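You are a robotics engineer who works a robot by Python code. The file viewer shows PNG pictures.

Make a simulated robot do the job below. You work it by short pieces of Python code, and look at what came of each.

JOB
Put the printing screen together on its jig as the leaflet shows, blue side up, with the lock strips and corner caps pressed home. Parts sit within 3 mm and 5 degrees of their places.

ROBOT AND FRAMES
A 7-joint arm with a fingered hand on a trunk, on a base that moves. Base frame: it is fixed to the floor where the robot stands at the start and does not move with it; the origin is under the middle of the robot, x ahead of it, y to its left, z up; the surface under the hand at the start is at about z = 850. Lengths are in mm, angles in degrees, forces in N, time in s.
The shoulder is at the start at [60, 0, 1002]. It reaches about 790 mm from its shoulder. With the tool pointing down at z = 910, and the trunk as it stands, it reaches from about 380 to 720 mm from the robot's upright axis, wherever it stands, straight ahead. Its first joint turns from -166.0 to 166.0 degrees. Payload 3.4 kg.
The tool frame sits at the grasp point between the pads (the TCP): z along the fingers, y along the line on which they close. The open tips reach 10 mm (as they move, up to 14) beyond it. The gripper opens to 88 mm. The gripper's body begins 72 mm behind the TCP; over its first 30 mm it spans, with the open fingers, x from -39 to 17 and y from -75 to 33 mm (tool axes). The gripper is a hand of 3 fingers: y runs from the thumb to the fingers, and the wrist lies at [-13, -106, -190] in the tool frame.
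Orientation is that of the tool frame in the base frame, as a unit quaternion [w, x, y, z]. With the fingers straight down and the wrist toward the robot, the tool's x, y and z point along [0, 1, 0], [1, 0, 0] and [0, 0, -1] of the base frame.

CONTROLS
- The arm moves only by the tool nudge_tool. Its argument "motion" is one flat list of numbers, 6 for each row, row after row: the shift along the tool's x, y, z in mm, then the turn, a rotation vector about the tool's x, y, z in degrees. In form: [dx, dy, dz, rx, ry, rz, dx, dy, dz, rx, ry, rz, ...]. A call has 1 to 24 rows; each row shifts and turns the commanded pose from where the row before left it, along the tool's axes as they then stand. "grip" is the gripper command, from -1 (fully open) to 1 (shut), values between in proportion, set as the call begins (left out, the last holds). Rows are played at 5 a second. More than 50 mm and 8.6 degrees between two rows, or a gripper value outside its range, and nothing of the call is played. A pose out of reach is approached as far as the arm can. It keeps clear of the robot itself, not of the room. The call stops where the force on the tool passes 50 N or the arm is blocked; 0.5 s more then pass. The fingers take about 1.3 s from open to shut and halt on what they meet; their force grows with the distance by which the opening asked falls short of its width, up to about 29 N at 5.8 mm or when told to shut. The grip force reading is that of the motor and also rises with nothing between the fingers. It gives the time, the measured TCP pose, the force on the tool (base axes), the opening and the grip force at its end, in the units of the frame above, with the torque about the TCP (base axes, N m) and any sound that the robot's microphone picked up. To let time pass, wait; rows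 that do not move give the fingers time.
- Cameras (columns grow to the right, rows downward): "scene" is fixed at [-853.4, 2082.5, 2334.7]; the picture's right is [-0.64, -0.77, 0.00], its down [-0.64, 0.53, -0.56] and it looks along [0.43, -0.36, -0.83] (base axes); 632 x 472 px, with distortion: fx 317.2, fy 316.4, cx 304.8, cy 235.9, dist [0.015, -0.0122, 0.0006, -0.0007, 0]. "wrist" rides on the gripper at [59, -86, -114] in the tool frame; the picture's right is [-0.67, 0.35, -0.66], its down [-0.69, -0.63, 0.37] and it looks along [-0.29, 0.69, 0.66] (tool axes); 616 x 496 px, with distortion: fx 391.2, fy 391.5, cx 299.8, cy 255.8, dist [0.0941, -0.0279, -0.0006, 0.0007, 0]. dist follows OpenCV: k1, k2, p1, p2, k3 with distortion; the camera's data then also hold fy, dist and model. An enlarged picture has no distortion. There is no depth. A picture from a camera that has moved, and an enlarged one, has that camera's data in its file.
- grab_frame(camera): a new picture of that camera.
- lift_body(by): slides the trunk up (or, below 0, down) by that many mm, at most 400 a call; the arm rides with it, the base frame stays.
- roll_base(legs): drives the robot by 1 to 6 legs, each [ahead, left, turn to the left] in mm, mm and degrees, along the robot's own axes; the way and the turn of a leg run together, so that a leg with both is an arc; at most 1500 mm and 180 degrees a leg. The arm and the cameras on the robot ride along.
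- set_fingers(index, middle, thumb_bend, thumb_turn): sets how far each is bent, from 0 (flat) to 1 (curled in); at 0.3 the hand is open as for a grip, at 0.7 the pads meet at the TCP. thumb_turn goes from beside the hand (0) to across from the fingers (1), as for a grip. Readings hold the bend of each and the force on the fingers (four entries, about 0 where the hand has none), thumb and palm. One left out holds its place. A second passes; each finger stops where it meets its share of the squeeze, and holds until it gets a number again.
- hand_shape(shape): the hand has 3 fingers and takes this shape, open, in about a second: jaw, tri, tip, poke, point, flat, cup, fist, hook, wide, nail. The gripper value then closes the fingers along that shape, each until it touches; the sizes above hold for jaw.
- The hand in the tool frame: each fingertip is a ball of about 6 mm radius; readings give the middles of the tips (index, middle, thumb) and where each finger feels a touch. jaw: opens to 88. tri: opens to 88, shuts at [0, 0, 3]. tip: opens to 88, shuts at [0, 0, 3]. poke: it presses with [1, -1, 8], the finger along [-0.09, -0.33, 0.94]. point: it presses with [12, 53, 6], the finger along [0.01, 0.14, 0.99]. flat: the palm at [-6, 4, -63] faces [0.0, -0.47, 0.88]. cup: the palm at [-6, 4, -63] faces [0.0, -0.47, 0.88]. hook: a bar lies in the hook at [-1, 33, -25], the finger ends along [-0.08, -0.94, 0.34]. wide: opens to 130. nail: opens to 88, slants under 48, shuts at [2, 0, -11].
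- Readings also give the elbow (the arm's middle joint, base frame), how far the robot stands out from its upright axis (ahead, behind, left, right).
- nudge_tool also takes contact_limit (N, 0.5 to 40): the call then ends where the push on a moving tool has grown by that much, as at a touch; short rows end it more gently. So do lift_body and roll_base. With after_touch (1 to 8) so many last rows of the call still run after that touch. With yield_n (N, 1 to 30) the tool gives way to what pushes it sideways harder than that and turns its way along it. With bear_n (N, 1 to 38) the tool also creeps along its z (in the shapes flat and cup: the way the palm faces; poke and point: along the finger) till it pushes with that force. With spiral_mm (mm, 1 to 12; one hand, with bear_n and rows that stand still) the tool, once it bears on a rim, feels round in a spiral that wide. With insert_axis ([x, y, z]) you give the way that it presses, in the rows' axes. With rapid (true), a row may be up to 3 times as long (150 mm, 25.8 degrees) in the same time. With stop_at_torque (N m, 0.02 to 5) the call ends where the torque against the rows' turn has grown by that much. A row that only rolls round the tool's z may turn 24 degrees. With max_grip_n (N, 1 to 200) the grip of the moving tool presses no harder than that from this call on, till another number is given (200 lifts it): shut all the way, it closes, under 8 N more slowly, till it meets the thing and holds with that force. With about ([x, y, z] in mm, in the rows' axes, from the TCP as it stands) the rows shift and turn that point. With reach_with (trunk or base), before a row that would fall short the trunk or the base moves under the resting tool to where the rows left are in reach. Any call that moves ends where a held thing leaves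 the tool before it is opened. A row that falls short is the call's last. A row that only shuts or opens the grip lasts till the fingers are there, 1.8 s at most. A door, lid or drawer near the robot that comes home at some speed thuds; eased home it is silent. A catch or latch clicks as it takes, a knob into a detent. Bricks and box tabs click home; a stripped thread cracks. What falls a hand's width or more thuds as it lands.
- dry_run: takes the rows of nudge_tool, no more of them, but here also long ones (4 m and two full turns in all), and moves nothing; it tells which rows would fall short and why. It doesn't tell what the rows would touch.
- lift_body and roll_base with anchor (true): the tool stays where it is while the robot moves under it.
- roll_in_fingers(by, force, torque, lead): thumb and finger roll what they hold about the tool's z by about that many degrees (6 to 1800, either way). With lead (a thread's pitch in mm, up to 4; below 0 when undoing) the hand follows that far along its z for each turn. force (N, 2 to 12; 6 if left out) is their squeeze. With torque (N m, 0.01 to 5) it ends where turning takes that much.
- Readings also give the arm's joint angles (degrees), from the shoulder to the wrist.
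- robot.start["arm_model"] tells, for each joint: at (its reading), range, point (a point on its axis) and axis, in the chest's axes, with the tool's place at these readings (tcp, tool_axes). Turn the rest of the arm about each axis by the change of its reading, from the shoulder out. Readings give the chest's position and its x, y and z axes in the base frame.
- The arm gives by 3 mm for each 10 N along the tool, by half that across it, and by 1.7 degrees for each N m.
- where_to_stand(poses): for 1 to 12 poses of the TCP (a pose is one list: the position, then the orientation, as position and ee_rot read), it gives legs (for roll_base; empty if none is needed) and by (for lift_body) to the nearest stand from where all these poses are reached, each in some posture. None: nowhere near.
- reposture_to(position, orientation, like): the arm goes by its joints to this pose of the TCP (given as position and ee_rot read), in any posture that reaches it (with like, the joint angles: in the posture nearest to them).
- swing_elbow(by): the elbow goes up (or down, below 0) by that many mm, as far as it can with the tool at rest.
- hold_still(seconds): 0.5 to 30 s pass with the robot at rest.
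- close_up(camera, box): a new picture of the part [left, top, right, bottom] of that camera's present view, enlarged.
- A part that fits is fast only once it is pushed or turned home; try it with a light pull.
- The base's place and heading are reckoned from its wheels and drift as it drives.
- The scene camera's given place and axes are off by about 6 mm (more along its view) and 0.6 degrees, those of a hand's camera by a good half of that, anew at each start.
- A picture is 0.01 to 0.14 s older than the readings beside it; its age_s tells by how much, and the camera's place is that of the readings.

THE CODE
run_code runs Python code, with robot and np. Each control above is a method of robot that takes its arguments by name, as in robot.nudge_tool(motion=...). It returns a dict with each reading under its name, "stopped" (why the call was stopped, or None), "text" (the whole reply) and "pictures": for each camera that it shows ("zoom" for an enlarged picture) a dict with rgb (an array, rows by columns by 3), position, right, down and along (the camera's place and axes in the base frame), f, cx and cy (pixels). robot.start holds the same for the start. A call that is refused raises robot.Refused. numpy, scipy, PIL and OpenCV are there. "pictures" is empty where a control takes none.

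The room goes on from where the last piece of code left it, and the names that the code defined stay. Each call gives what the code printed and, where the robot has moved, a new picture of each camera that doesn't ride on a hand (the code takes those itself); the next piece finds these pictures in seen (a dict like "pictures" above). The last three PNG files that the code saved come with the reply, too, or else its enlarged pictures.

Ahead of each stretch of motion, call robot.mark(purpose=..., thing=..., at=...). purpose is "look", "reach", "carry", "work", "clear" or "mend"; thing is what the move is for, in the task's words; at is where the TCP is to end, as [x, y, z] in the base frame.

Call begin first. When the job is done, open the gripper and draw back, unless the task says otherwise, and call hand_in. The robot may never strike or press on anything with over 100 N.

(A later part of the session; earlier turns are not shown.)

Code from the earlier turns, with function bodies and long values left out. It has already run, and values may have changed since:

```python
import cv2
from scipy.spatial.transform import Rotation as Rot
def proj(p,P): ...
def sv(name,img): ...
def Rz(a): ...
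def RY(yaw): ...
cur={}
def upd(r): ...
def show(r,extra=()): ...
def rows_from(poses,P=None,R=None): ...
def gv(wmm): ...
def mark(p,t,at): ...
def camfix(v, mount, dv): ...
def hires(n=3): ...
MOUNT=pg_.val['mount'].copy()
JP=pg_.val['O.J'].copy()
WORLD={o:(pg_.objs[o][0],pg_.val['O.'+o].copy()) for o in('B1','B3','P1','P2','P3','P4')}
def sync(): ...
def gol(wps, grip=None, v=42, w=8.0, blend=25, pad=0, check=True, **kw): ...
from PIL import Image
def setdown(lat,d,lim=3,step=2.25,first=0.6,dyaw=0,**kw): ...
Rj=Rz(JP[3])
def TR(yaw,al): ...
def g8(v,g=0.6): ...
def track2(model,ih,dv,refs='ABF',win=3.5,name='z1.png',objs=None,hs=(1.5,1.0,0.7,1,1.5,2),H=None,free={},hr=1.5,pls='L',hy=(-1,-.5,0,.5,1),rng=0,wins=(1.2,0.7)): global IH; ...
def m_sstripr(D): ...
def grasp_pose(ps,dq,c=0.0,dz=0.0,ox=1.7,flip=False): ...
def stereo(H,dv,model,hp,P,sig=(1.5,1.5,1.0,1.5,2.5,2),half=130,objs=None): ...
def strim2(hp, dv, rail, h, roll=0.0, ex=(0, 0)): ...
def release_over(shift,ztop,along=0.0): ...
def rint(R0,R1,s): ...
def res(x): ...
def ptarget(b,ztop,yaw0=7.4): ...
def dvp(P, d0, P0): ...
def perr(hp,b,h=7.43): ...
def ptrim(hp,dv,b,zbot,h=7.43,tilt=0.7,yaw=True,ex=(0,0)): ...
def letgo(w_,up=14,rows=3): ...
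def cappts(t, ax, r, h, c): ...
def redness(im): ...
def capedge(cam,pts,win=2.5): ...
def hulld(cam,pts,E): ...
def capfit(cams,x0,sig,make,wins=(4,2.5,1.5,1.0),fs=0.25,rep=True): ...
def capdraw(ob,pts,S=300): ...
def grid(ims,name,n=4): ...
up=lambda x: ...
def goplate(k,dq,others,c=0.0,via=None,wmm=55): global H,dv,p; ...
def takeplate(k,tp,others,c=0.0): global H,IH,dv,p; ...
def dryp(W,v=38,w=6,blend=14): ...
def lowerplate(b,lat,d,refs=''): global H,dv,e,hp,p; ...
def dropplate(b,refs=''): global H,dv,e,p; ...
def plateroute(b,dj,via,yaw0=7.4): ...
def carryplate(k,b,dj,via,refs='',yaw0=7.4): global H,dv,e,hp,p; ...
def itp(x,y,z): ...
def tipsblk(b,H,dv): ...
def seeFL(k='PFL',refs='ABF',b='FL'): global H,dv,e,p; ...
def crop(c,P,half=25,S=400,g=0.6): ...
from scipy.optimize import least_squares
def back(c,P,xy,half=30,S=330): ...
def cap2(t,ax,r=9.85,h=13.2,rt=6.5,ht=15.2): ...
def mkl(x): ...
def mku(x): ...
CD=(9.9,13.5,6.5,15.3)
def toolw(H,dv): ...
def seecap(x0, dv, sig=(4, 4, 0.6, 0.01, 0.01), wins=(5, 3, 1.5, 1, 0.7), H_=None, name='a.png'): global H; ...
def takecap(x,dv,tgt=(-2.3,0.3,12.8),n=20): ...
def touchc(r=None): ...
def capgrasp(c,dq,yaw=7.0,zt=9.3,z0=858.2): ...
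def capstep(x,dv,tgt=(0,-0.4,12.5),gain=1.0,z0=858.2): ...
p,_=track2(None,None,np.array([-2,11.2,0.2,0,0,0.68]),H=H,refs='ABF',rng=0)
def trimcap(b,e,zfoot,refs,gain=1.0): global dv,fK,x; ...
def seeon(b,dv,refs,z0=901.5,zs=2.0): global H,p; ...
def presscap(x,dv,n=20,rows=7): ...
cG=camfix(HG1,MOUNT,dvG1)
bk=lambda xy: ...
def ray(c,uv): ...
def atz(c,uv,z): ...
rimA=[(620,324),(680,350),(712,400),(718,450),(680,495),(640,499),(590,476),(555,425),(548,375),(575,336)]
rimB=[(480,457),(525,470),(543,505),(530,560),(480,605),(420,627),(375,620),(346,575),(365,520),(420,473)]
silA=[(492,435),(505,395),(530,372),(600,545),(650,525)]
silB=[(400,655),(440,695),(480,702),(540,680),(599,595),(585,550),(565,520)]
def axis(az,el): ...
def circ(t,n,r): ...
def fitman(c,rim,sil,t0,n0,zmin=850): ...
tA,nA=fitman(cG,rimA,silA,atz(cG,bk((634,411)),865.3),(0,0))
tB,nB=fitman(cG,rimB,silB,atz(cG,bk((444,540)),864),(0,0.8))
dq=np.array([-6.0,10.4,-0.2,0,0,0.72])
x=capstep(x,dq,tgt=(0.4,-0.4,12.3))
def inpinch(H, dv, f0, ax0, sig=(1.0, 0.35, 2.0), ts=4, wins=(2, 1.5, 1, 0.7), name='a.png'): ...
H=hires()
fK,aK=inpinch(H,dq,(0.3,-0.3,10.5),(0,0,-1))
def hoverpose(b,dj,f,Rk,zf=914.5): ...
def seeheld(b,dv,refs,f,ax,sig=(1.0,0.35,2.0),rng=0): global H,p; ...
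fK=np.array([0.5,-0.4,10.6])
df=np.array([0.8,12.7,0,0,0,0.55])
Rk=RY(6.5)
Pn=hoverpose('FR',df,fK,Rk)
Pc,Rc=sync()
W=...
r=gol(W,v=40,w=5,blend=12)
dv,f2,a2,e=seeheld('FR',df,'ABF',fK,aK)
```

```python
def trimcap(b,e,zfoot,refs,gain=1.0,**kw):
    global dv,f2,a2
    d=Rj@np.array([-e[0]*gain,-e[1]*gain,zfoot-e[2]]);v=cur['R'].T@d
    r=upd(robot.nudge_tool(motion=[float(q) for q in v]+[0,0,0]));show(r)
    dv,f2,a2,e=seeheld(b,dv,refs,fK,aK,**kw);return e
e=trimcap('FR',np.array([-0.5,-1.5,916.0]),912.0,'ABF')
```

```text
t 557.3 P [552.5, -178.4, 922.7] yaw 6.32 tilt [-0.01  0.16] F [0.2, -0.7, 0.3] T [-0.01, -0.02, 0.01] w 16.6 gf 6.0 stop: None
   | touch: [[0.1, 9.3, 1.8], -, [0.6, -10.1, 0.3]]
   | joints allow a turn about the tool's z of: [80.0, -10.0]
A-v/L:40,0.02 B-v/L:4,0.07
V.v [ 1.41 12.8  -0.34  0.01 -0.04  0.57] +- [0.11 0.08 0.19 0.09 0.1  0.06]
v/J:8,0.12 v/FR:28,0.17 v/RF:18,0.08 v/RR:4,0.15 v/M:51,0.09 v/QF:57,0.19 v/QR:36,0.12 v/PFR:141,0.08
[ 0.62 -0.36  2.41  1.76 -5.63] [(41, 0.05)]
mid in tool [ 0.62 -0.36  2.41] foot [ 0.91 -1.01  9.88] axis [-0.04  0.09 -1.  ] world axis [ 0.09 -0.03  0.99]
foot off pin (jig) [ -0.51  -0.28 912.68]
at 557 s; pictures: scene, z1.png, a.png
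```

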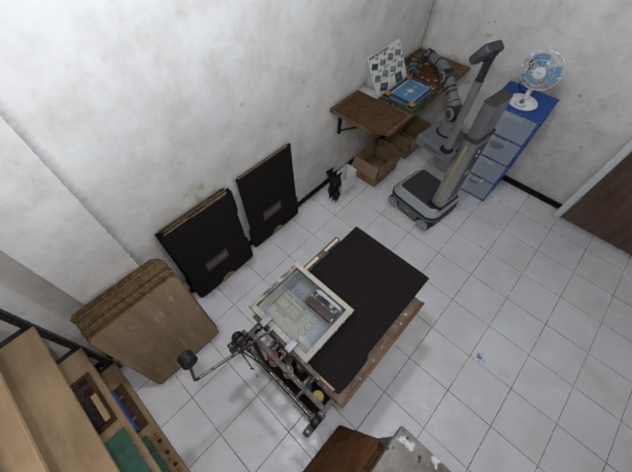

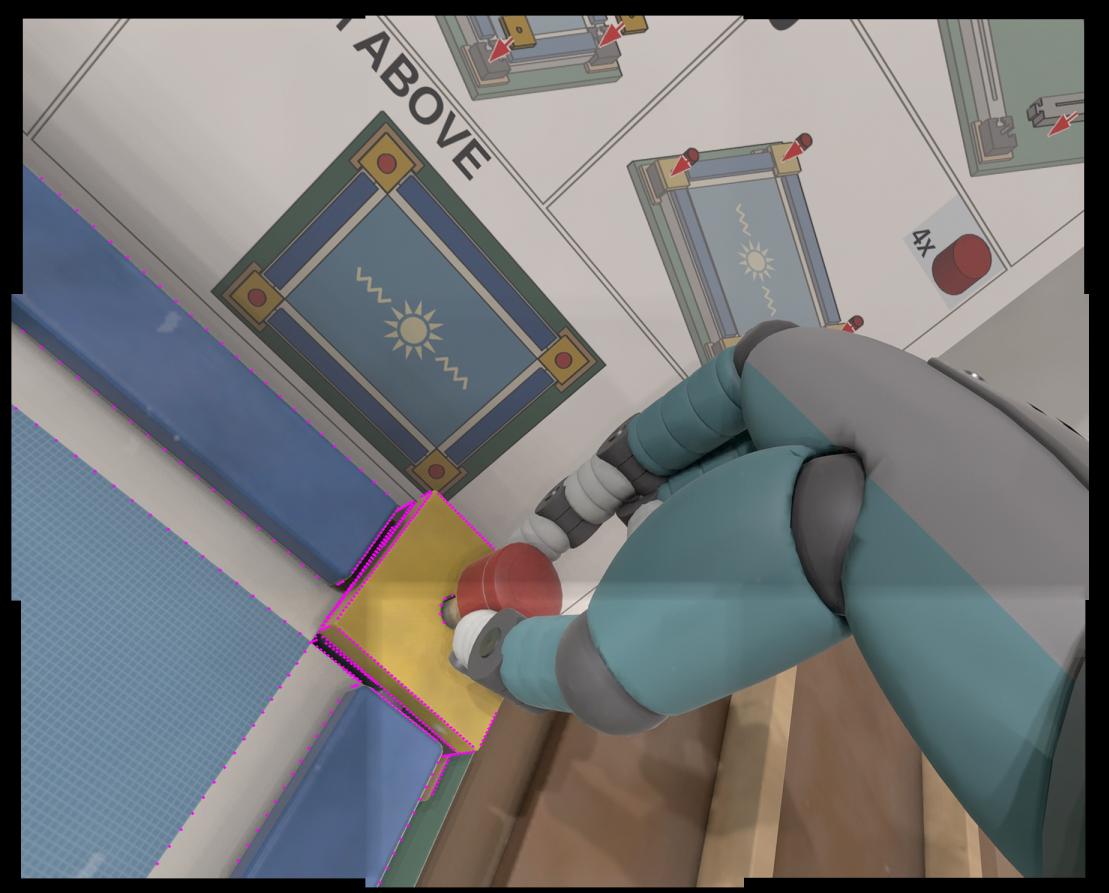

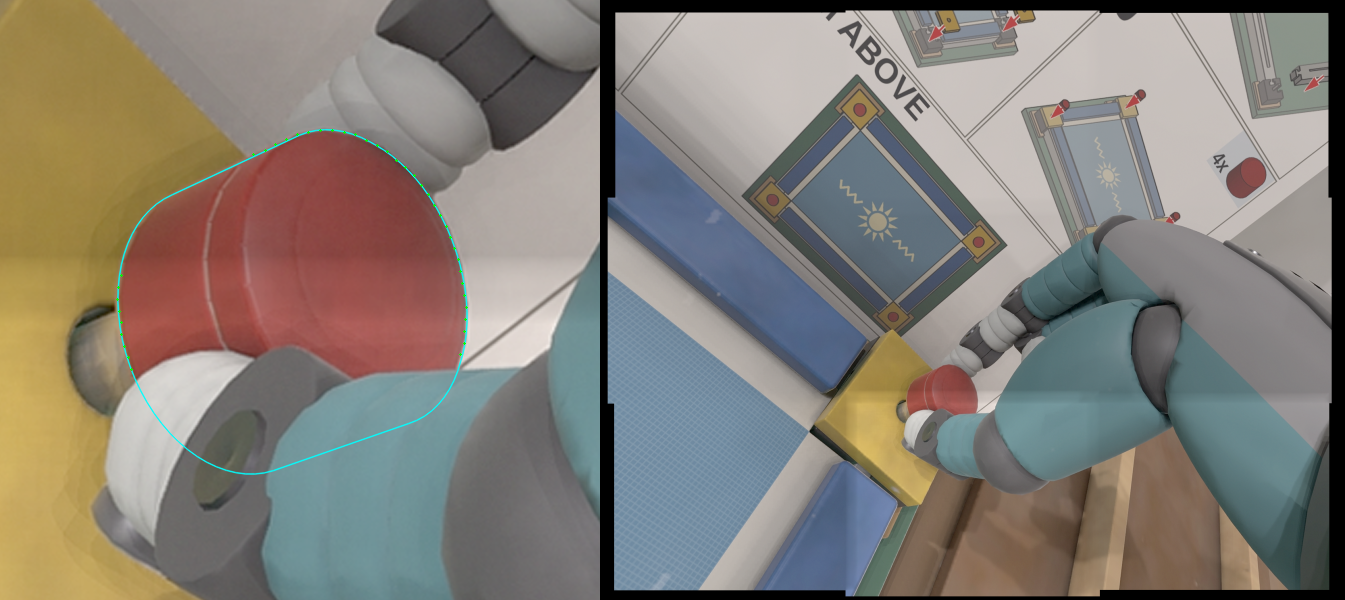

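```python
r=setdown(tuple((Rj@[0.2,0.2,0])[:2]),10.2,lim=2.5,step=2.0,first=1.0);print(r['finger forces'])
dv,f2,a2,e=seeheld('FR',dv,'ABF',fK,aK)
```

```text
t 559.7 P [552.9, -176.4, 913.5] yaw 6.32 tilt [-0.17  0.15] F [-0.5, 0.6, 1.4] T [0.02, -0.01, 0.03] w 16.1 gf 5.9 stop: None
   | touch: [[-0.1, 7.9, 2.8], -, [-0.2, -11.0, 0.8]]
   | joints allow a turn about the tool's z of: [90.0, -20.0]
[4.9, 0.0, 0.0, 0.0, 4.8, 0.0]
A-v/L:39,0.03 B-v/L:3,0.11
V.v [ 1.19 12.39 -1.18  0.03  0.    0.5 ] +- [0.12 0.08 0.18 0.09 0.1  0.06]
v/J:7,0.02 v/FR:27,0.15 v/RF:18,0.11 v/RR:4,0.15 v/M:51,0.15 v/QF:58,0.14 v/QR:36,0.10 v/PFR:134,0.09
[ 0.07 -0.46  2.41  0.24 -3.45] [(28, 0.04)]
mid in tool [ 0.07 -0.46  2.41] foot [ 0.16 -0.82  9.9 ] axis [-0.01  0.05 -1.  ] world axis [ 0.05 -0.01  1.  ]
foot off pin (jig) [ -0.03   0.22 902.23]
at 560 s; pictures: scene, z1.png, a.png
```

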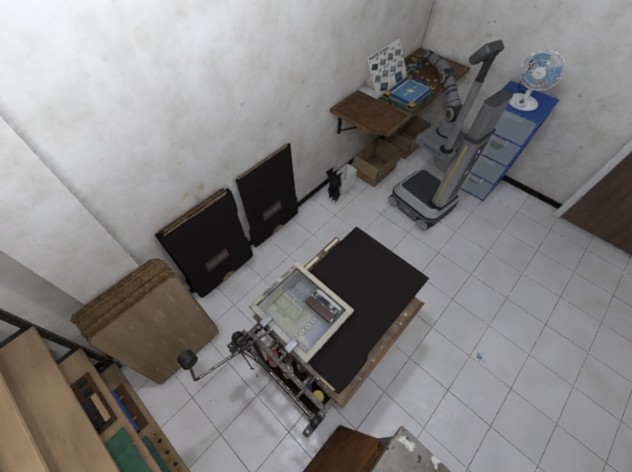

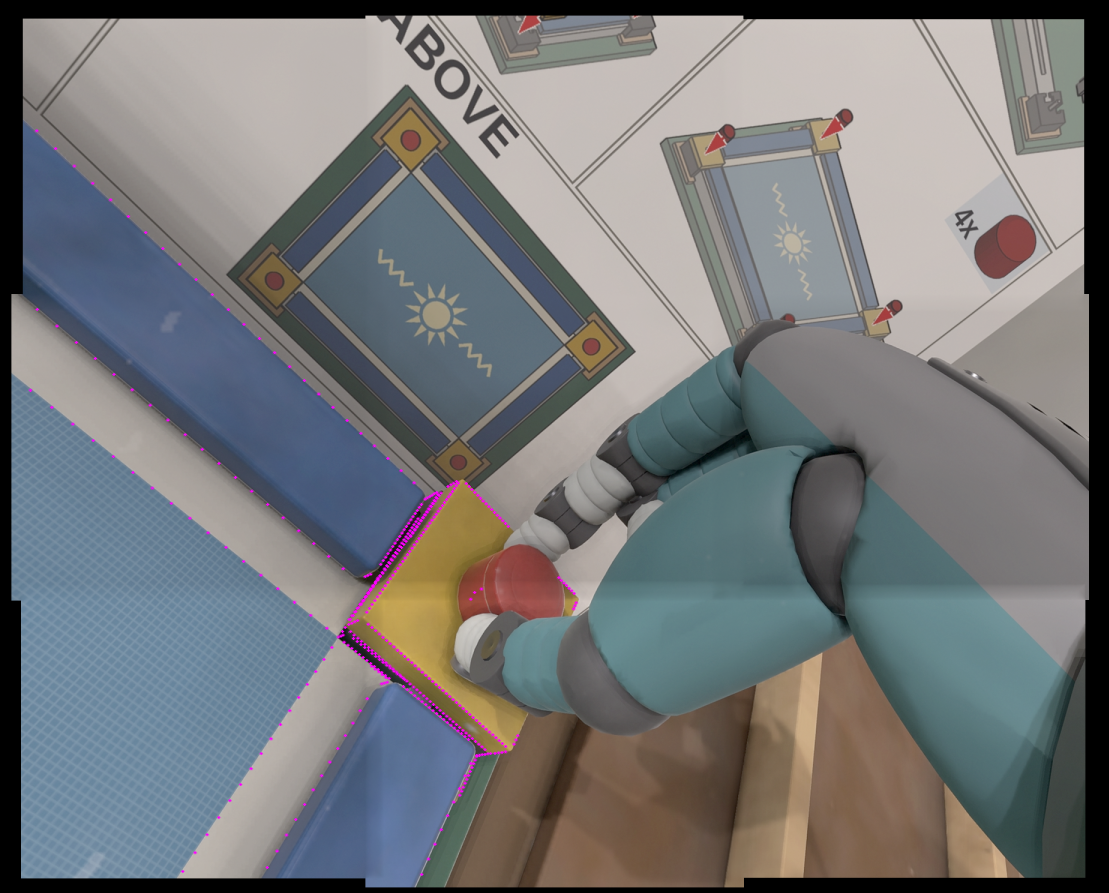

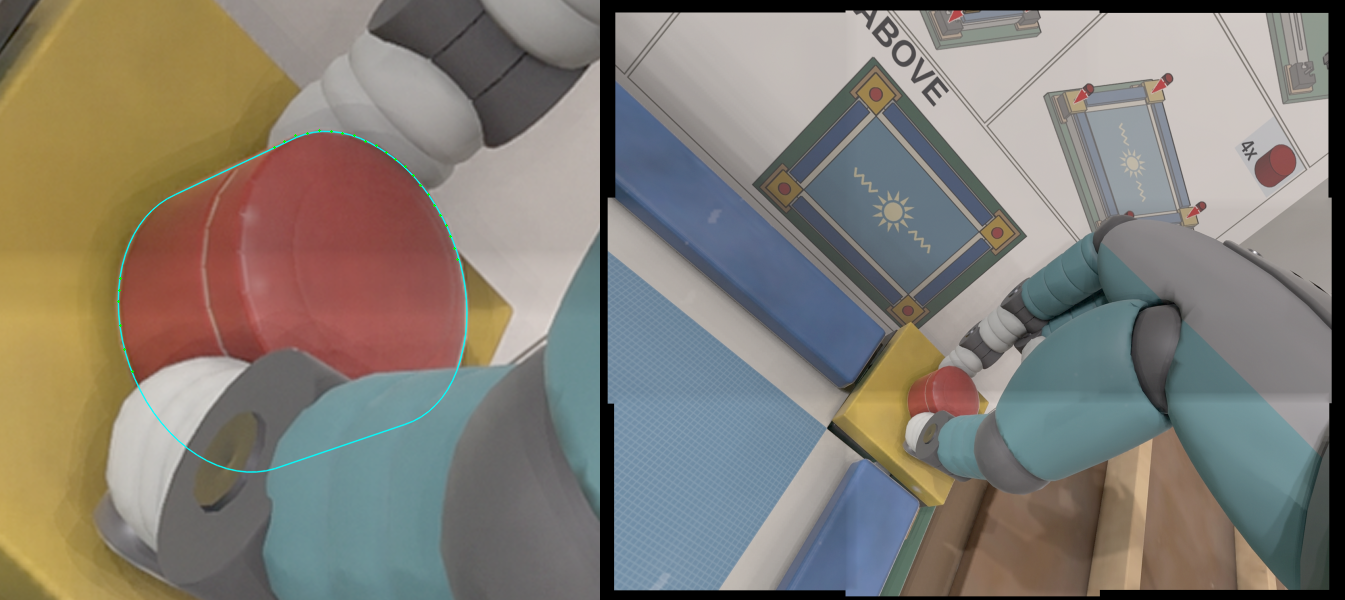

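```python
mark('work','corner cap',cur['P']+[0,0,14])
r=letgo(26,up=19);print(r['fingertips'])
dv,x,e=seeon('FR',dv,'ABF')
```

```text
t 562.1 P [553.3, -176.8, 930.5] yaw 6.32 tilt [-0.17  0.15] F [0.0, -0.3, 0.5] T [-0.02, 0.02, 0.01] w 27.0 gf 0.0 stop: None
   | joints allow a turn about the tool's z of: [80.0, -10.0]
[[-1.1, 18.8, 2.7], [-7.4, -1.8, -42.1], [0.2, -19.2, 1.8]]
A-v/L:41,0.05 B-v/L:4,0.10
V.v [ 0.81 13.11 -0.13  0.07 -0.06  0.57] +- [0.12 0.1  0.19 0.09 0.1  0.06]
O.PFR [ 552.85 -163.94  899.84    4.83   -0.01    0.01] +- [0.14 0.1  0.18 0.23 0.19 0.18]
v/J:13,0.19 v/FR:29,0.16 v/RF:16,0.10 v/RR:4,0.02 v/M:47,0.14 v/QF:57,0.17 v/QR:35,0.06 v/PFR:147,0.03
bottom centre off pin (jig) [-0.26  0.41] bottom z 892.4 yaw -2.83 tilt [-0.  0.]
[ 553.19 -164.32  901.76    0.23    3.26] [(34, 0.05)]
cap foot in tool [-0.57 -0.97 28.63] tips rel foot [[19.8, -0.5, 25.9], [-0.8, -6.8, 70.7], [-18.2, 0.8, 26.8]]
foot off pin (jig) [  0.03  -0.02 901.76] tilt [0.2 3.3]
at 562 s; pictures: scene, z1.png, a.png
```

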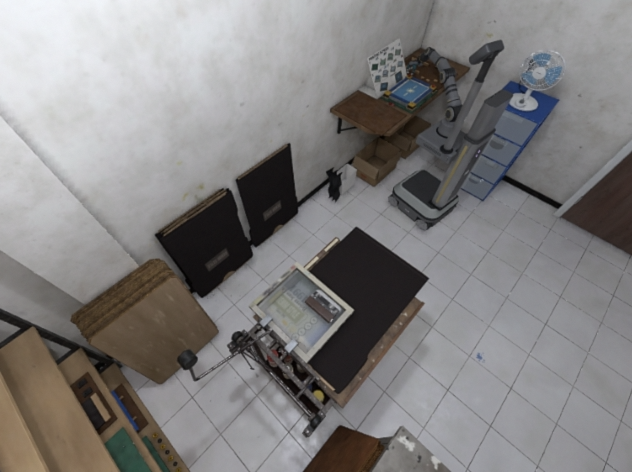

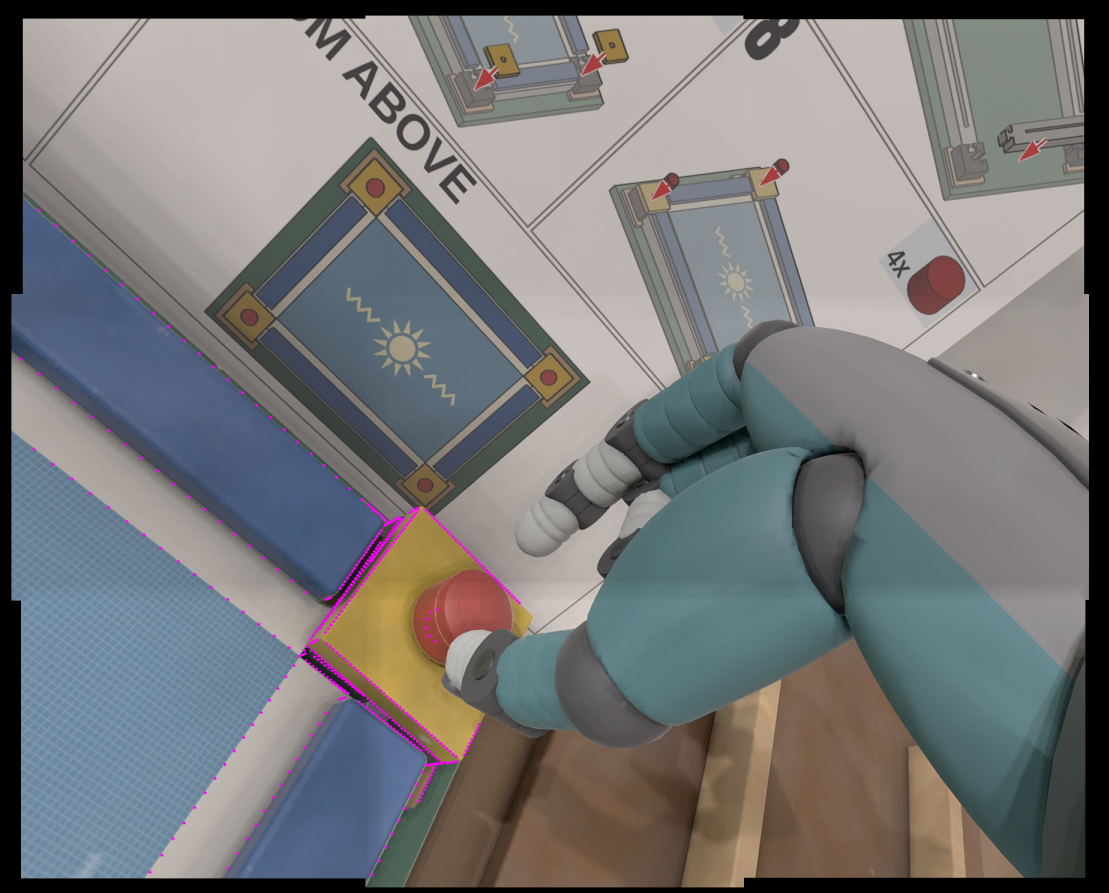

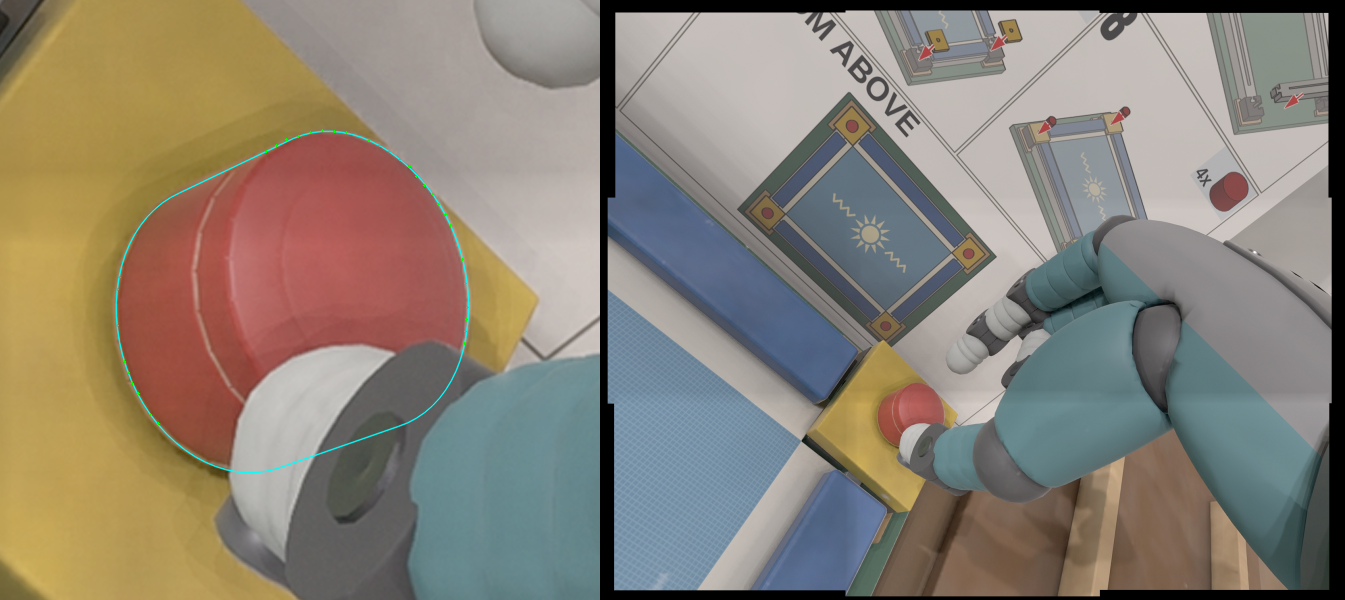

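```python
def presscap(x,dv,n=20,rows=7):
    R,t=toolw(H,dv);f=(x[:3]-t)@R
    m=[float(f[0]),float(f[1]+2.5),0,0,0,0]
    r=upd(robot.nudge_tool(motion=m+[0.0]*6*1,grip=1.0,max_grip_n=10));show(r,('fingertips',))
    r=upd(robot.nudge_tool(motion=[0.0]*6*rows,bear_n=n));show(r,('fingertips','finger forces'));return r
r=presscap(x,dv)
dv,x,e=seeon('FR',dv,'ABF',z0=900.3)
```

```text
t 563.2 P [555.7, -176.9, 932.5] yaw 6.32 tilt [-0.01  0.16] F [0.4, 0.6, 0.8] T [0.01, 0.0, 0.03] w 7.4 gf 0.1 stop: None
   | fingertips: [[0.7, 8.4, 4.0], [-7.5, -2.1, -40.7], [0.7, -11.4, 1.8]]
   | joints allow a turn about the tool's z of: [80.0, -10.0]
t 565.3 P [553.5, -174.1, 926.3] yaw 6.65 tilt [-0.31 -0.18] F [-2.4, 1.3, 20.6] T [0.04, 0.2, 0.0] w 0.1 gf 10.3 stop: None
   | mean force: [-2.73, 0.61, 14.59]
   | finger forces: [0.0, 0.0, 0.0, 0.0, 24.9, 0.0]
   | fingertips: [[2.4, 1.8, 3.4], [-7.3, -3.0, -46.2], [-0.5, -5.3, 2.4]]
   | touch: [-, -, [1.4, -6.8, 9.4]]
   | joints allow a turn about the tool's z of: [80.0, -20.0]
   | heard: snap
A-v/L:39,0.04 B-v/L:4,0.06
V.v [ 1.24 11.43 -0.23  0.11 -0.12  0.64] +- [0.14 0.1  0.19 0.09 0.1  0.06]
O.PFR [ 552.77 -163.94  899.89    4.69   -0.02   -0.03] +- [0.15 0.1  0.19 0.25 0.19 0.19]
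v/J:7,0.09 v/FR:28,0.08 v/RF:16,0.10 v/RR:4,0.01 v/M:47,0.21 v/QF:58,0.17 v/QR:35,0.10 v/PFR:141,0.05
bottom centre off pin (jig) [-0.33  0.41] bottom z 892.5 yaw -2.97 tilt [-0. -0.]
[ 553.12 -164.36  901.01    0.93   -0.46] [(26, 0.05)]
cap foot in tool [-1.13 -1.94 25.06] tips rel foot [[3.6, 3.6, 21.7], [-1.5, -6.0, 71.3], [-3.5, 0.7, 22.6]]
foot off pin (jig) [ -0.04  -0.05 901.01] tilt [ 0.9 -0.5]
at 568 s; pictures: scene, z1.png, a.png
```

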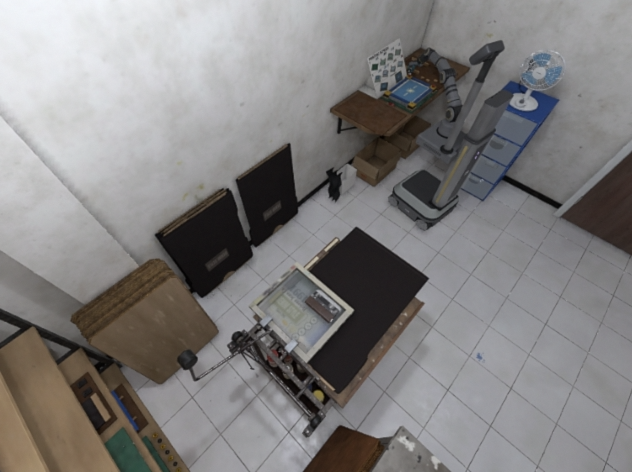

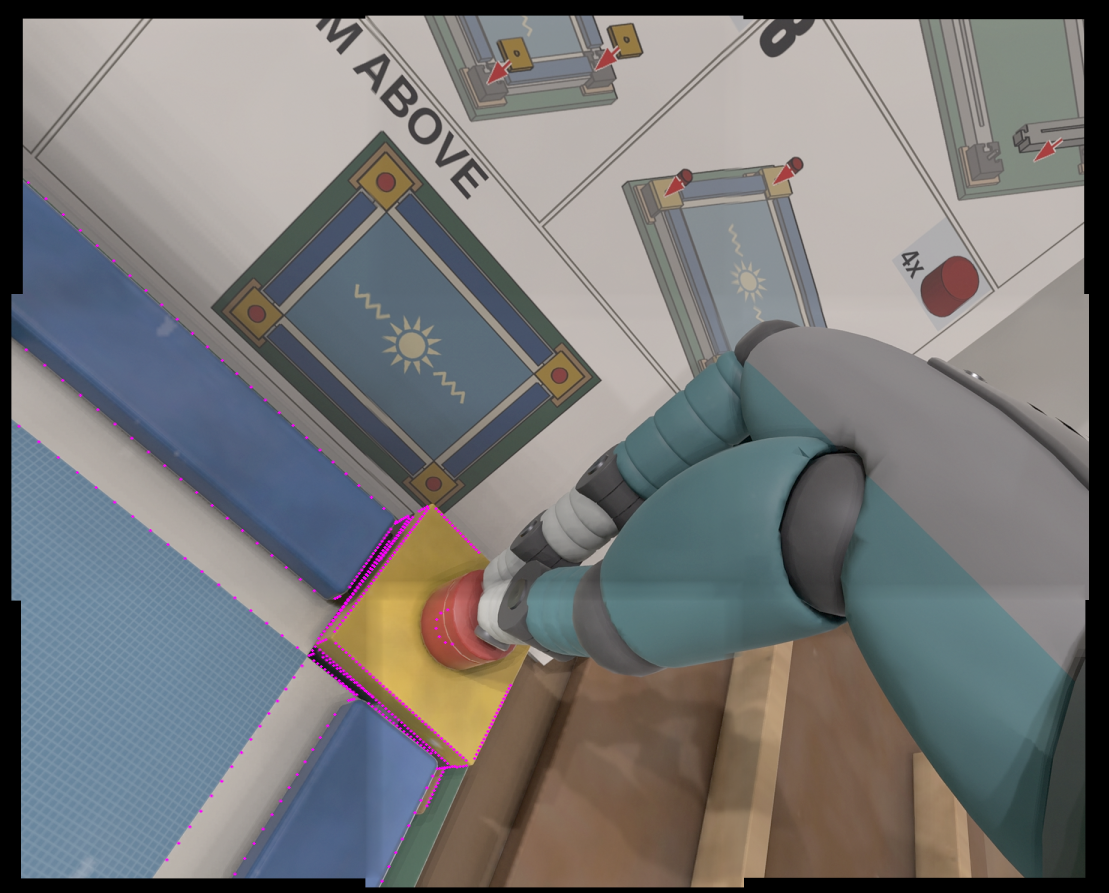

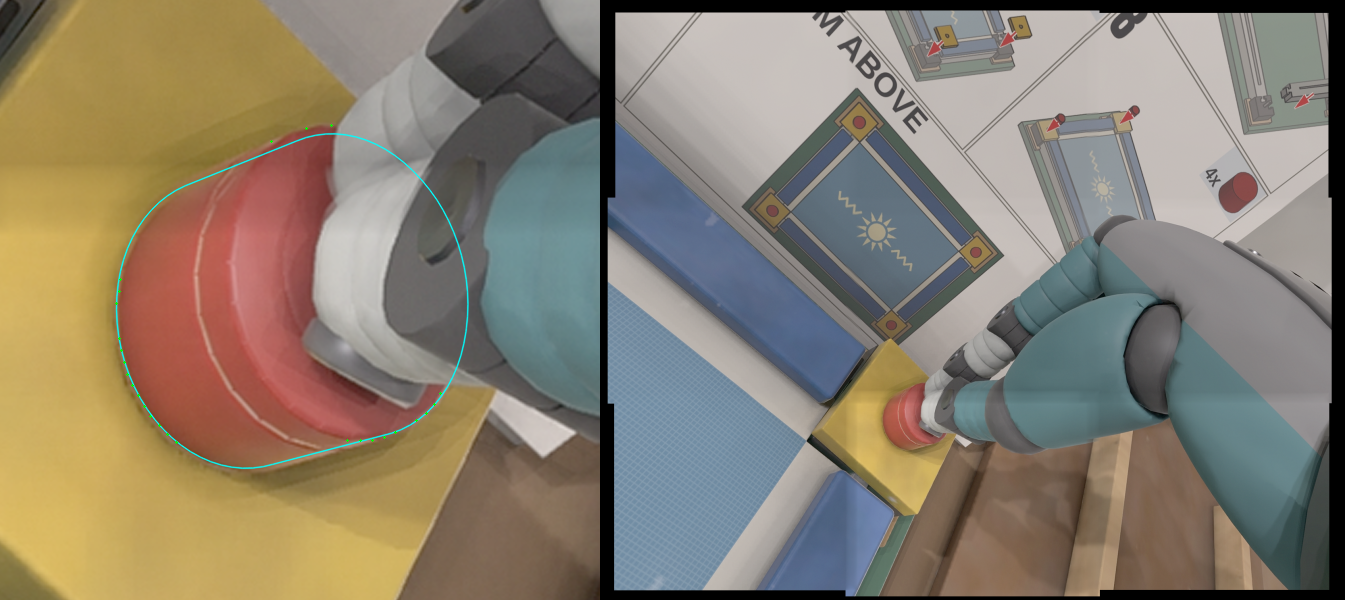

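```python
def RA(yaw,a,al=90): return Rz(yaw)@Rot.from_euler('x',a,degrees=True).as_matrix()@TR(0,al)
def JW(x,y,z): return np.r_[(JP[:3]+Rj@[x,y,0])[:2],z]
for j in robot.start['arm_model']['joints'] if 'joints' in robot.start['arm_model'] else []: print(j['range'],end=' ')
print(type(robot.start['arm_model']))
dg=np.array([-2.8,11.3,0,0,0,0.72])
def dryW(W):
    Pc,Rc=sync();ps=[(np.array(a,float),b) for a,b in W]
    d=robot.dry_run(motion=rows_from(ps,Pc,Rc));return d
base=[(cur['P']+[0,0,14],cur['R']),((480,-60,945),RY(7)),((430,130,940),RY(7)),(JW(5,200,876)-dg[:3],RY(7))]
T0=JW(30,305,871)-dg[:3]
seq=[(JW(16,200,866)-dg[:3],RA(24,8)),(JW(16,205,900)-dg[:3],RA(24,8)),(T0+[0,-30,25],RA(14,-15)),(T0,RA(7,-30)),(T0,RA(7,0)),(T0,RA(7,25)),(T0,RA(7,45)),(T0+[0,0,40],RA(7,30)),(np.array([350,200,940.]),RA(7,-10)),(np.array([298,100,930.]),RA(7,-45)),(np.array([298,100,915.]),RA(7,-45))]
d=dryW(base+seq);print(d['text'][:600])
seq2=[(T0+[0,0,30],RA(7,-20)),(T0,RA(7,-50)),(T0,RA(7,0)),(T0,RA(7,45)),(T0+[0,0,40],RA(7,30)),(np.array([470,200,940.]),RA(7,-10)),(np.array([516,122,930.]),RA(7,-45)),(np.array([516,122,915.]),RA(7,-45))]
d=dryW(base+seq2);print(d['text'][:600])
sv('a.png',g8(H)[::3,::3])
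```

```text
<class 'dict'>
every row is in reach
fingertips at the last pose, as now bent (base frame): [[301.0, 98.0, 914.0], [291.0, 124.0, 952.0], [292.0, 97.0, 916.0]]
every row is in reach
fingertips at the last pose, as now bent (base frame): [[519.0, 120.0, 913.0], [509.0, 146.0, 952.0], [510.0, 119.0, 916.0]]
at 568 s; pictures: scene, a.png
```

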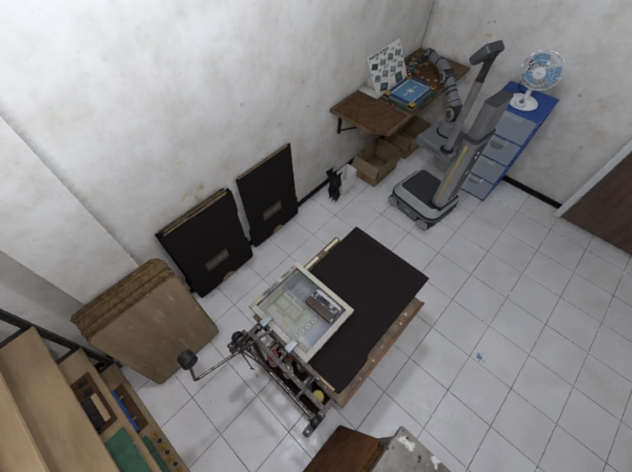

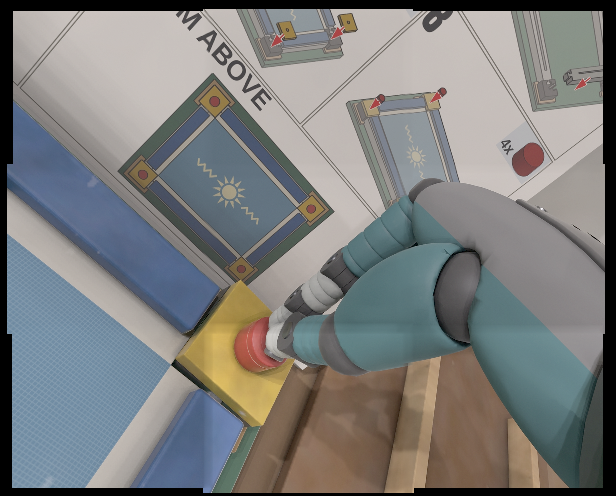

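```python
Pc,Rc=sync();P0_=cur['P'].copy()
mark('clear','corner cap',P0_+[0,0,12])
r=upd(robot.nudge_tool(motion=rows_from([(P0_+[0,0,3],Rc),(P0_+[-2,3,12],Rc)],Pc,Rc)));show(r)
dv,x,e=seeon('FR',dv,'ABF',z0=900.3);sv('b.png',np.array(Image.open('a.png')))
Rk=RY(6.7);Pa=np.r_[tA[:2],882.5]-Rz(dg[5])@Rk@[0.3,35,0]-dg[:3];print(Pa)
W=[(np.array([490,-60,945.]),Rk),(np.array([425,110,944.]),Rk),(Pa+[2,0,42],Rk),(Pa+[0,2,18],Rk),(Pa+[0,0,2],Rk)]
mark('mend','corner cap',Pa)
r=gol(W,v=38,w=5,blend=10,grip=gv(58));print(r['fingertips'])
H=hires();HG2=H
p,_=track2(None,None,dg,H=H,refs='ABF',rng=0);dv=p.val['V.v'].copy();dvG2=dv.copy()
def tipsJ(H,dv):
    R,t=toolw(H,dv);q=(np.array(H['tips'])@R.T+t-np.r_[JP[:2],0])@Rj;return q.round(1)
print(tipsJ(H,dv))
sv('a.png',crop(camfix(H,MOUNT,dv),(425,176,865),40,800))
```

```text
t 569.2 P [550.3, -170.6, 941.4] yaw 6.73 tilt [-0.01  0.16] F [-0.4, 0.0, 0.1] T [-0.01, -0.01, 0.02] w 0.1 gf 10.2 stop: None
   | joints allow a turn about the tool's z of: [80.0, -20.0]
A-v/L:40,0.04 B-v/L:4,0.08
V.v [ 0.96 12.56 -0.3   0.11 -0.14  0.65] +- [0.12 0.11 0.19 0.09 0.1  0.06]
O.PFR [ 552.89 -163.99  899.85    4.94   -0.01   -0.01] +- [0.14 0.1  0.18 0.24 0.19 0.18]
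v/J:13,0.23 v/FR:28,0.14 v/RF:18,0.11 v/RR:4,0.05 v/M:51,0.07 v/QF:61,0.16 v/QR:35,0.06 v/PFR:148,0.02
bottom centre off pin (jig) [-0.22  0.35] bottom z 892.4 yaw -2.73 tilt [-0. -0.]
[ 553.21 -164.32  900.89    0.25    0.22] [(34, 0.03)]
cap foot in tool [-6.53  1.21 40.14] tips rel foot [[0.9, 8.2, 37.9], [-3.8, -1.2, 82.3], [-7.7, 4.6, 37.0]]
foot off pin (jig) [  0.06  -0.02 900.89] tilt [0.2 0.2]
[407.25 158.18 882.5 ]
t 574.3 P [408.0, 155.9, 888.9] yaw 6.73 tilt [-0.16 -0.01] F [-0.1, -0.1, 0.2] T [0.03, 0.0, 0.01] w 55.1 gf 0.0 stop: None
   | joints allow a turn about the tool's z of: [0.0, 0.0]
   aim [407.25 158.18 884.5 ] rows 12 joints [-17.7, 5.0, -1.6, 119.6, -14.1, 19.2, 19.6]
[[0.3, 35.2, 2.9], [-6.9, -3.2, -40.0], [-0.1, -35.1, 2.3]]
A-v/L:83,0.02 B-v/L:7,0.01 F-v/L:27,0.02
V.v [-1.97 11.12 -0.55  0.06 -0.03  0.64] +- [0.36 0.23 0.25 0.05 0.07 0.07]
v/J:3,0.09 v/RL:18,0.11 v/M:13,0.18 v/QL:18,0.03
[[ 41.4 197.7 885.7]
 [  3.  190.7 928.6]
 [-28.9 197.5 886.3]]
at 574 s; pictures: scene, b.png, z1.png, a.png
```

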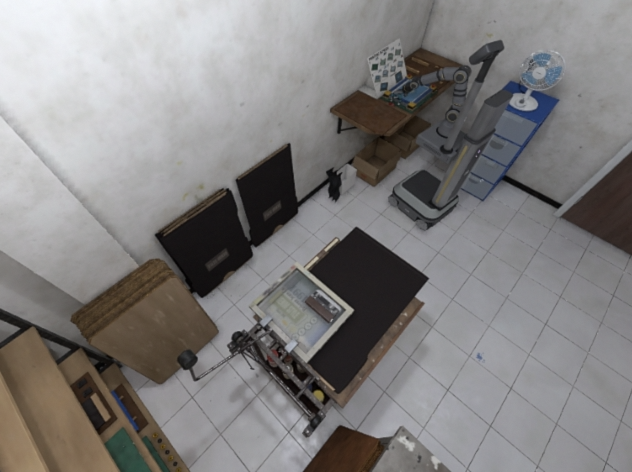

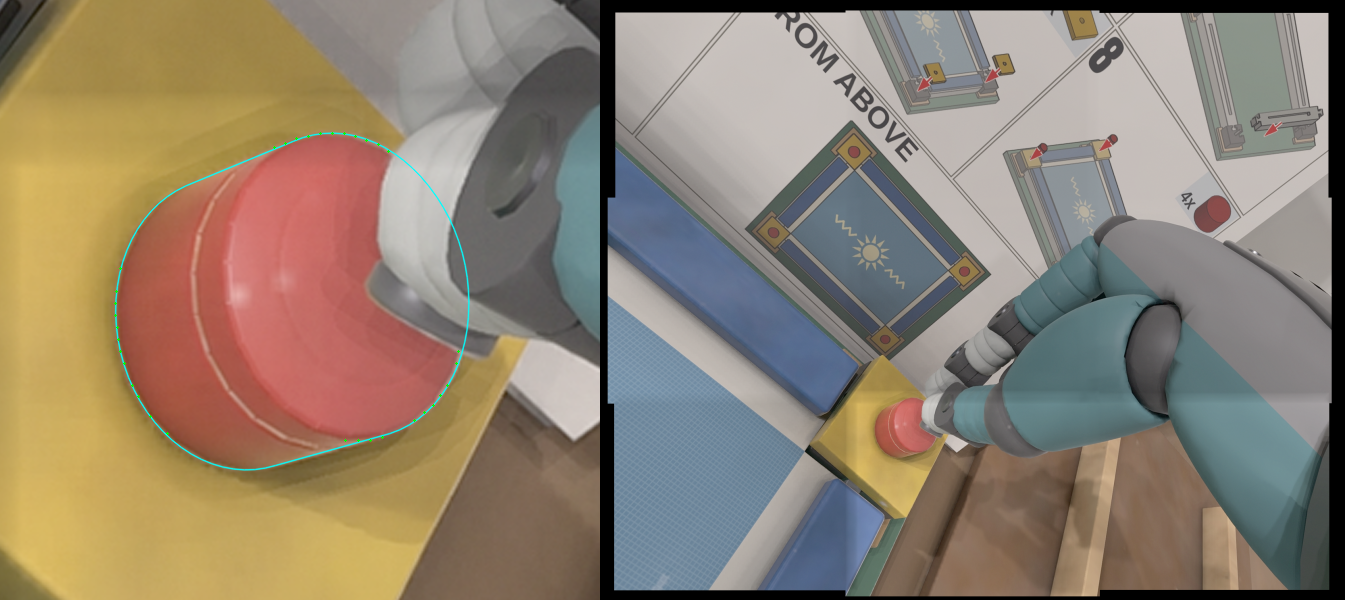

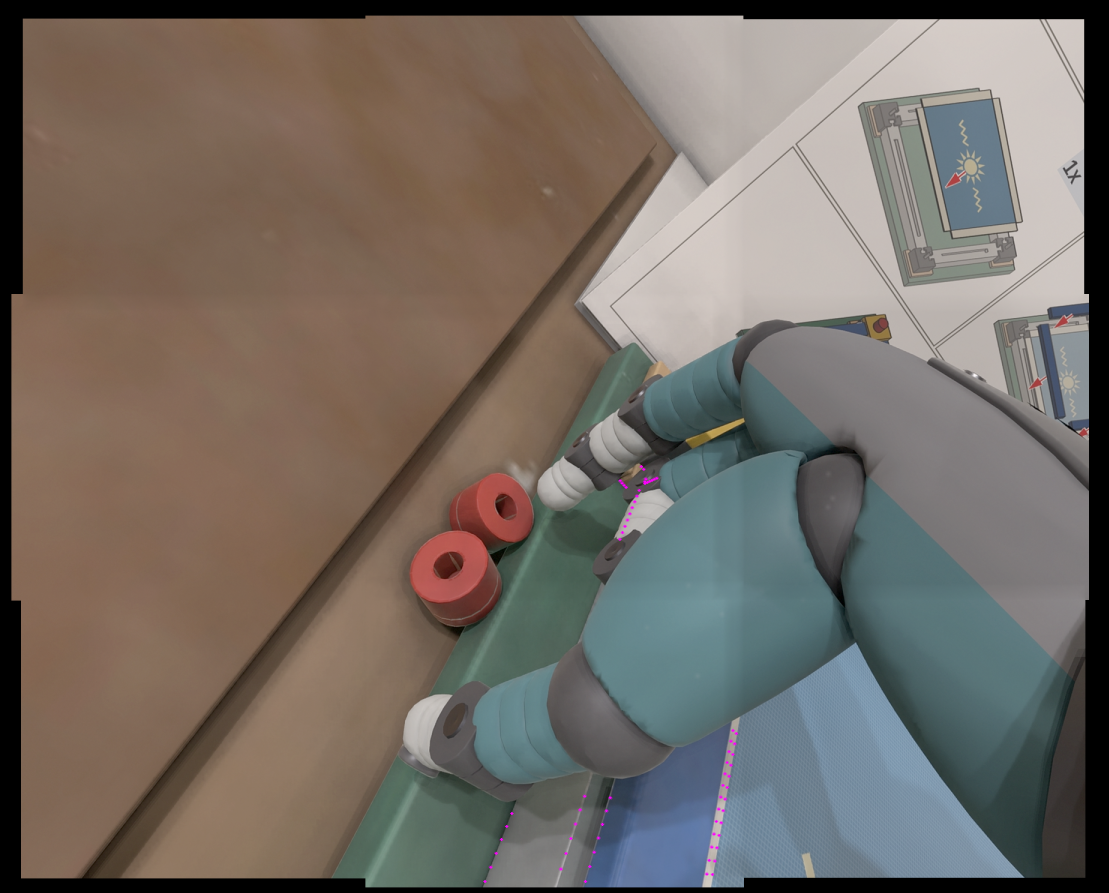

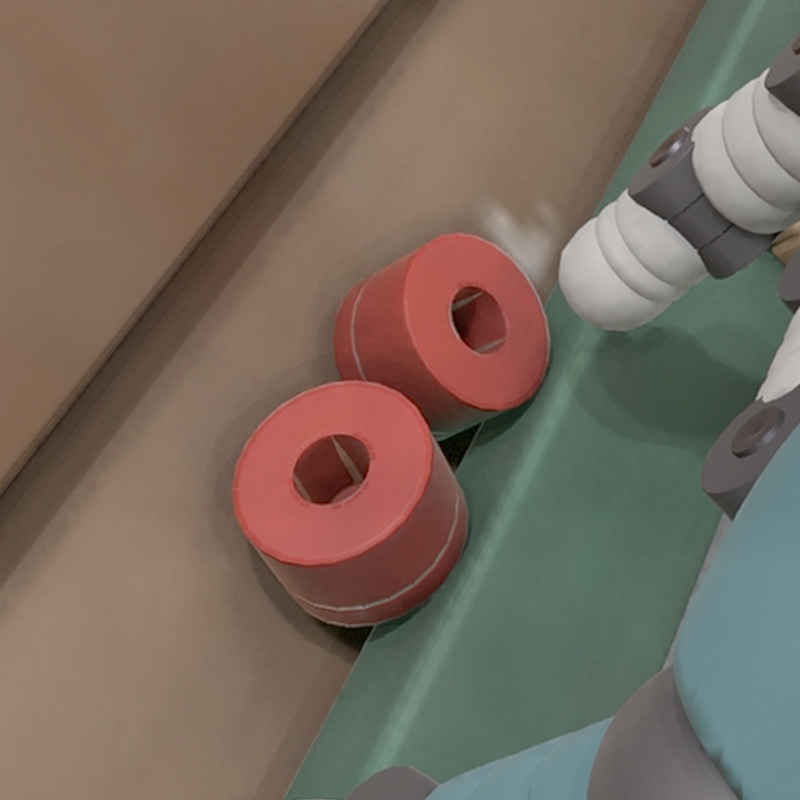

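```python
am=robot.start['arm_model'];print(am.keys())
try:print([(j['range']) for j in am['joints']])
except Exception as ex:print({k:(v if k in('range',) else '') for k,v in am.items()})
print(cur['r']['joint angles'],cur['r']['elbow'],cur['r']['chest position'])
cG2=camfix(HG2,MOUNT,dvG2);P0b=(425,176,865)
bk2=lambda xy:back(cG2,P0b,xy,40,800)
obsA=[(cG,[bk(q) for q in rimA],[bk(q) for q in silA]),(cG2,[bk2(q) for q in [(458,233),(510,258),(545,310),(549,365),(520,403),(485,410),(440,385),(408,330),(405,280),(425,245)]],[bk2(q) for q in [(335,340),(340,305),(355,283),(400,259),(470,427)]])]
obsB=[(cG,[bk(q) for q in rimB],[bk(q) for q in silB]),(cG2,[bk2(q) for q in [(350,381),(405,398),(432,445),(420,505),(370,552),(315,565),(262,548),(234,495),(250,435),(295,395)]],[bk2(q) for q in [(295,600),(330,623),(370,626),(425,605),(467,540),(464,495),(448,462),(262,558)]])]
def fitman2(obs,t0,n0):
    def f(x):
        n=np.r_[x[3:5],1.0];n/=np.linalg.norm(n);P=cap2(x[:3],-n,*CD);o=[]
        for c,rim,sil in obs:
            d=(t0-c['position'])@c['along']/c['f'];o+=[hulld(c,circ(x[:3],n,9.75),np.array(rim))*d/0.15,hulld(c,P,np.array(sil))*d/0.15]
        return np.concatenate(o)
    s=least_squares(f,np.r_[t0,n0[:2]/n0[2]]);x=s.x;n=np.r_[x[3:5],1.0];n/=np.linalg.norm(n);P=cap2(x[:3],-n,*CD)
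    print('face',x[:3].round(1),'hole dir',n.round(2),'tilt from up %.1f az %.1f'%(np.degrees(np.arccos(n[2])),np.degrees(np.arctan2(n[1],n[0]))),'zmin',P[:,2].min().round(1),'res',np.abs(s.fun).mean().round(2))
    print('   jig frame face',(Rj.T@(x[:3]-JP[:3])).round(1),'centre',(Rj.T@(x[:3]-n*7-JP[:3])).round(1),'min y',((P-JP[:3])@Rj)[:,1].min().round(1))
    return x[:3],n
tA,nA=fitman2(obsA,tA,nA);tB,nB=fitman2(obsB,tB,nB)
fitman2(obsA[1:],tA,nA);fitman2(obsB[1:],tB,nB)
sv('a.png',crop(cG2,(440,176,875),25,700))
```

```text
dict_keys(['at', 'range', 'point', 'axis', 'slides', 'tcp', 'tool_axes'])
{'at': '', 'range': [[-164.0, 164.0], [-84.0, 118.0], [-147.0, 147.0], [2.0, 147.0], [-164.0, 164.0], [-115.0, 115.0], [-172.0, 172.0]], 'point': '', 'axis': '', 'slides': '', 'tcp': '', 'tool_axes': ''}
[-17.7, 5.0, -1.6, 119.6, -14.1, 19.2, 19.6] [38.1, 63.2, 1227.2] [-76.6, 50.0, 970.6]
face [441.1 174.4 864. ] hole dir [-0.04  0.01  1.  ] tilt from up 2.2 az 168.6 zmin 848.5 res 1.03
   jig frame face [ 42.2 200.1  -4. ] centre [ 42.4 200.1 -11. ] min y 190.1
face [413.  176.6 865.2] hole dir [-0.33  0.72  0.6 ] tilt from up 52.8 az 114.8 zmin 849.5 res 0.82
   jig frame face [ 14.6 206.   -2.8] centre [ 16.3 200.7  -7.1] min y 189.6
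face [439.8 174.9 865.5] hole dir [-0.04  0.01  1.  ] tilt from up 2.2 az 166.1 zmin 850.0 res 0.64
   jig frame face [ 41.  200.8  -2.5] centre [ 41.3 200.7  -9.5] min y 190.7
face [411.6 177.4 867.1] hole dir [-0.33  0.73  0.6 ] tilt from up 53.3 az 114.4 zmin 851.4 res 0.43
   jig frame face [ 13.4 206.9  -0.9] centre [ 15.  201.6  -5.1] min y 190.5
at 574 s; pictures: a.png
```

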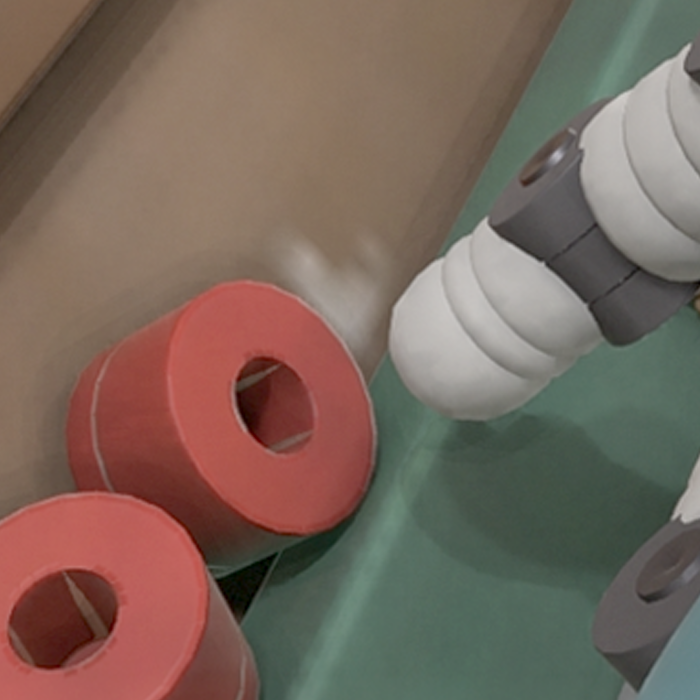

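```python
R,t=toolw(H,dv);ti=np.array(H['tips'][0])@R.T+t
uv=proj(cG2,np.array([ti,(440,176,875)]));dd=np.dot(np.array((440,176,875))-cG2['position'],cG2['along'])/cG2['f'];print('index reading in crop',(uv[0]-uv[1])*dd*14+350)
lat=Rj@[41.2-41.4,200.6-197.7,0]
Rt_=cur['R'].T
m=list(Rt_@(lat+[0,0,-7]))+[0,0,0]+(list(Rt_@np.array([0,0,-2.3]))+[0,0,0])*4
r=upd(robot.nudge_tool(motion=[float(q) for q in m],contact_limit=2.0));show(r,('finger forces',))
H=hires();p,_=track2(None,None,dv,H=H,refs='ABF',rng=0);dv=p.val['V.v'].copy();print(tipsJ(H,dv))
sv('a.png',crop(camfix(H,MOUNT,dv),(430,176,865),36,800))
```

```text
index reading in crop [491.08 338.03]
t 576.0 P [406.3, 160.2, 873.3] yaw 6.73 tilt [-0.16 -0.01] F [-1.5, 0.9, 0.9] T [0.03, 0.03, 0.03] w 54.8 gf 0.1 stop: stopped in row 5: the force on the tool changed by as much as was asked; the commanded pose now lies on the row's line, as far along as the tool got
   | finger forces: [1.1, 0.1, 0.0, 0.1, 0.0, 0.0]
   | touch: [[3.2, 38.2, 9.1], -, -]
   | joints allow a turn about the tool's z of: [0.0, 0.0]
   | stopped in row 5: the force on the tool changed by as much as was asked; the commanded pose now lies on the row's line, as far along as the tool got
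A-v/L:78,0.02 B-v/L:8,0.01 F-v/L:33,0.03
V.v [-1.6  10.57  0.84  0.   -0.12  0.67] +- [0.46 0.27 0.25 0.05 0.07 0.09]
v/RL:14,0.15 v/QL:26,0.14
[[ 40.8 201.6 871.4]
 [  2.3 194.5 914.3]
 [-29.5 201.3 871.9]]
at 576 s; pictures: scene, z1.png, a.png
```

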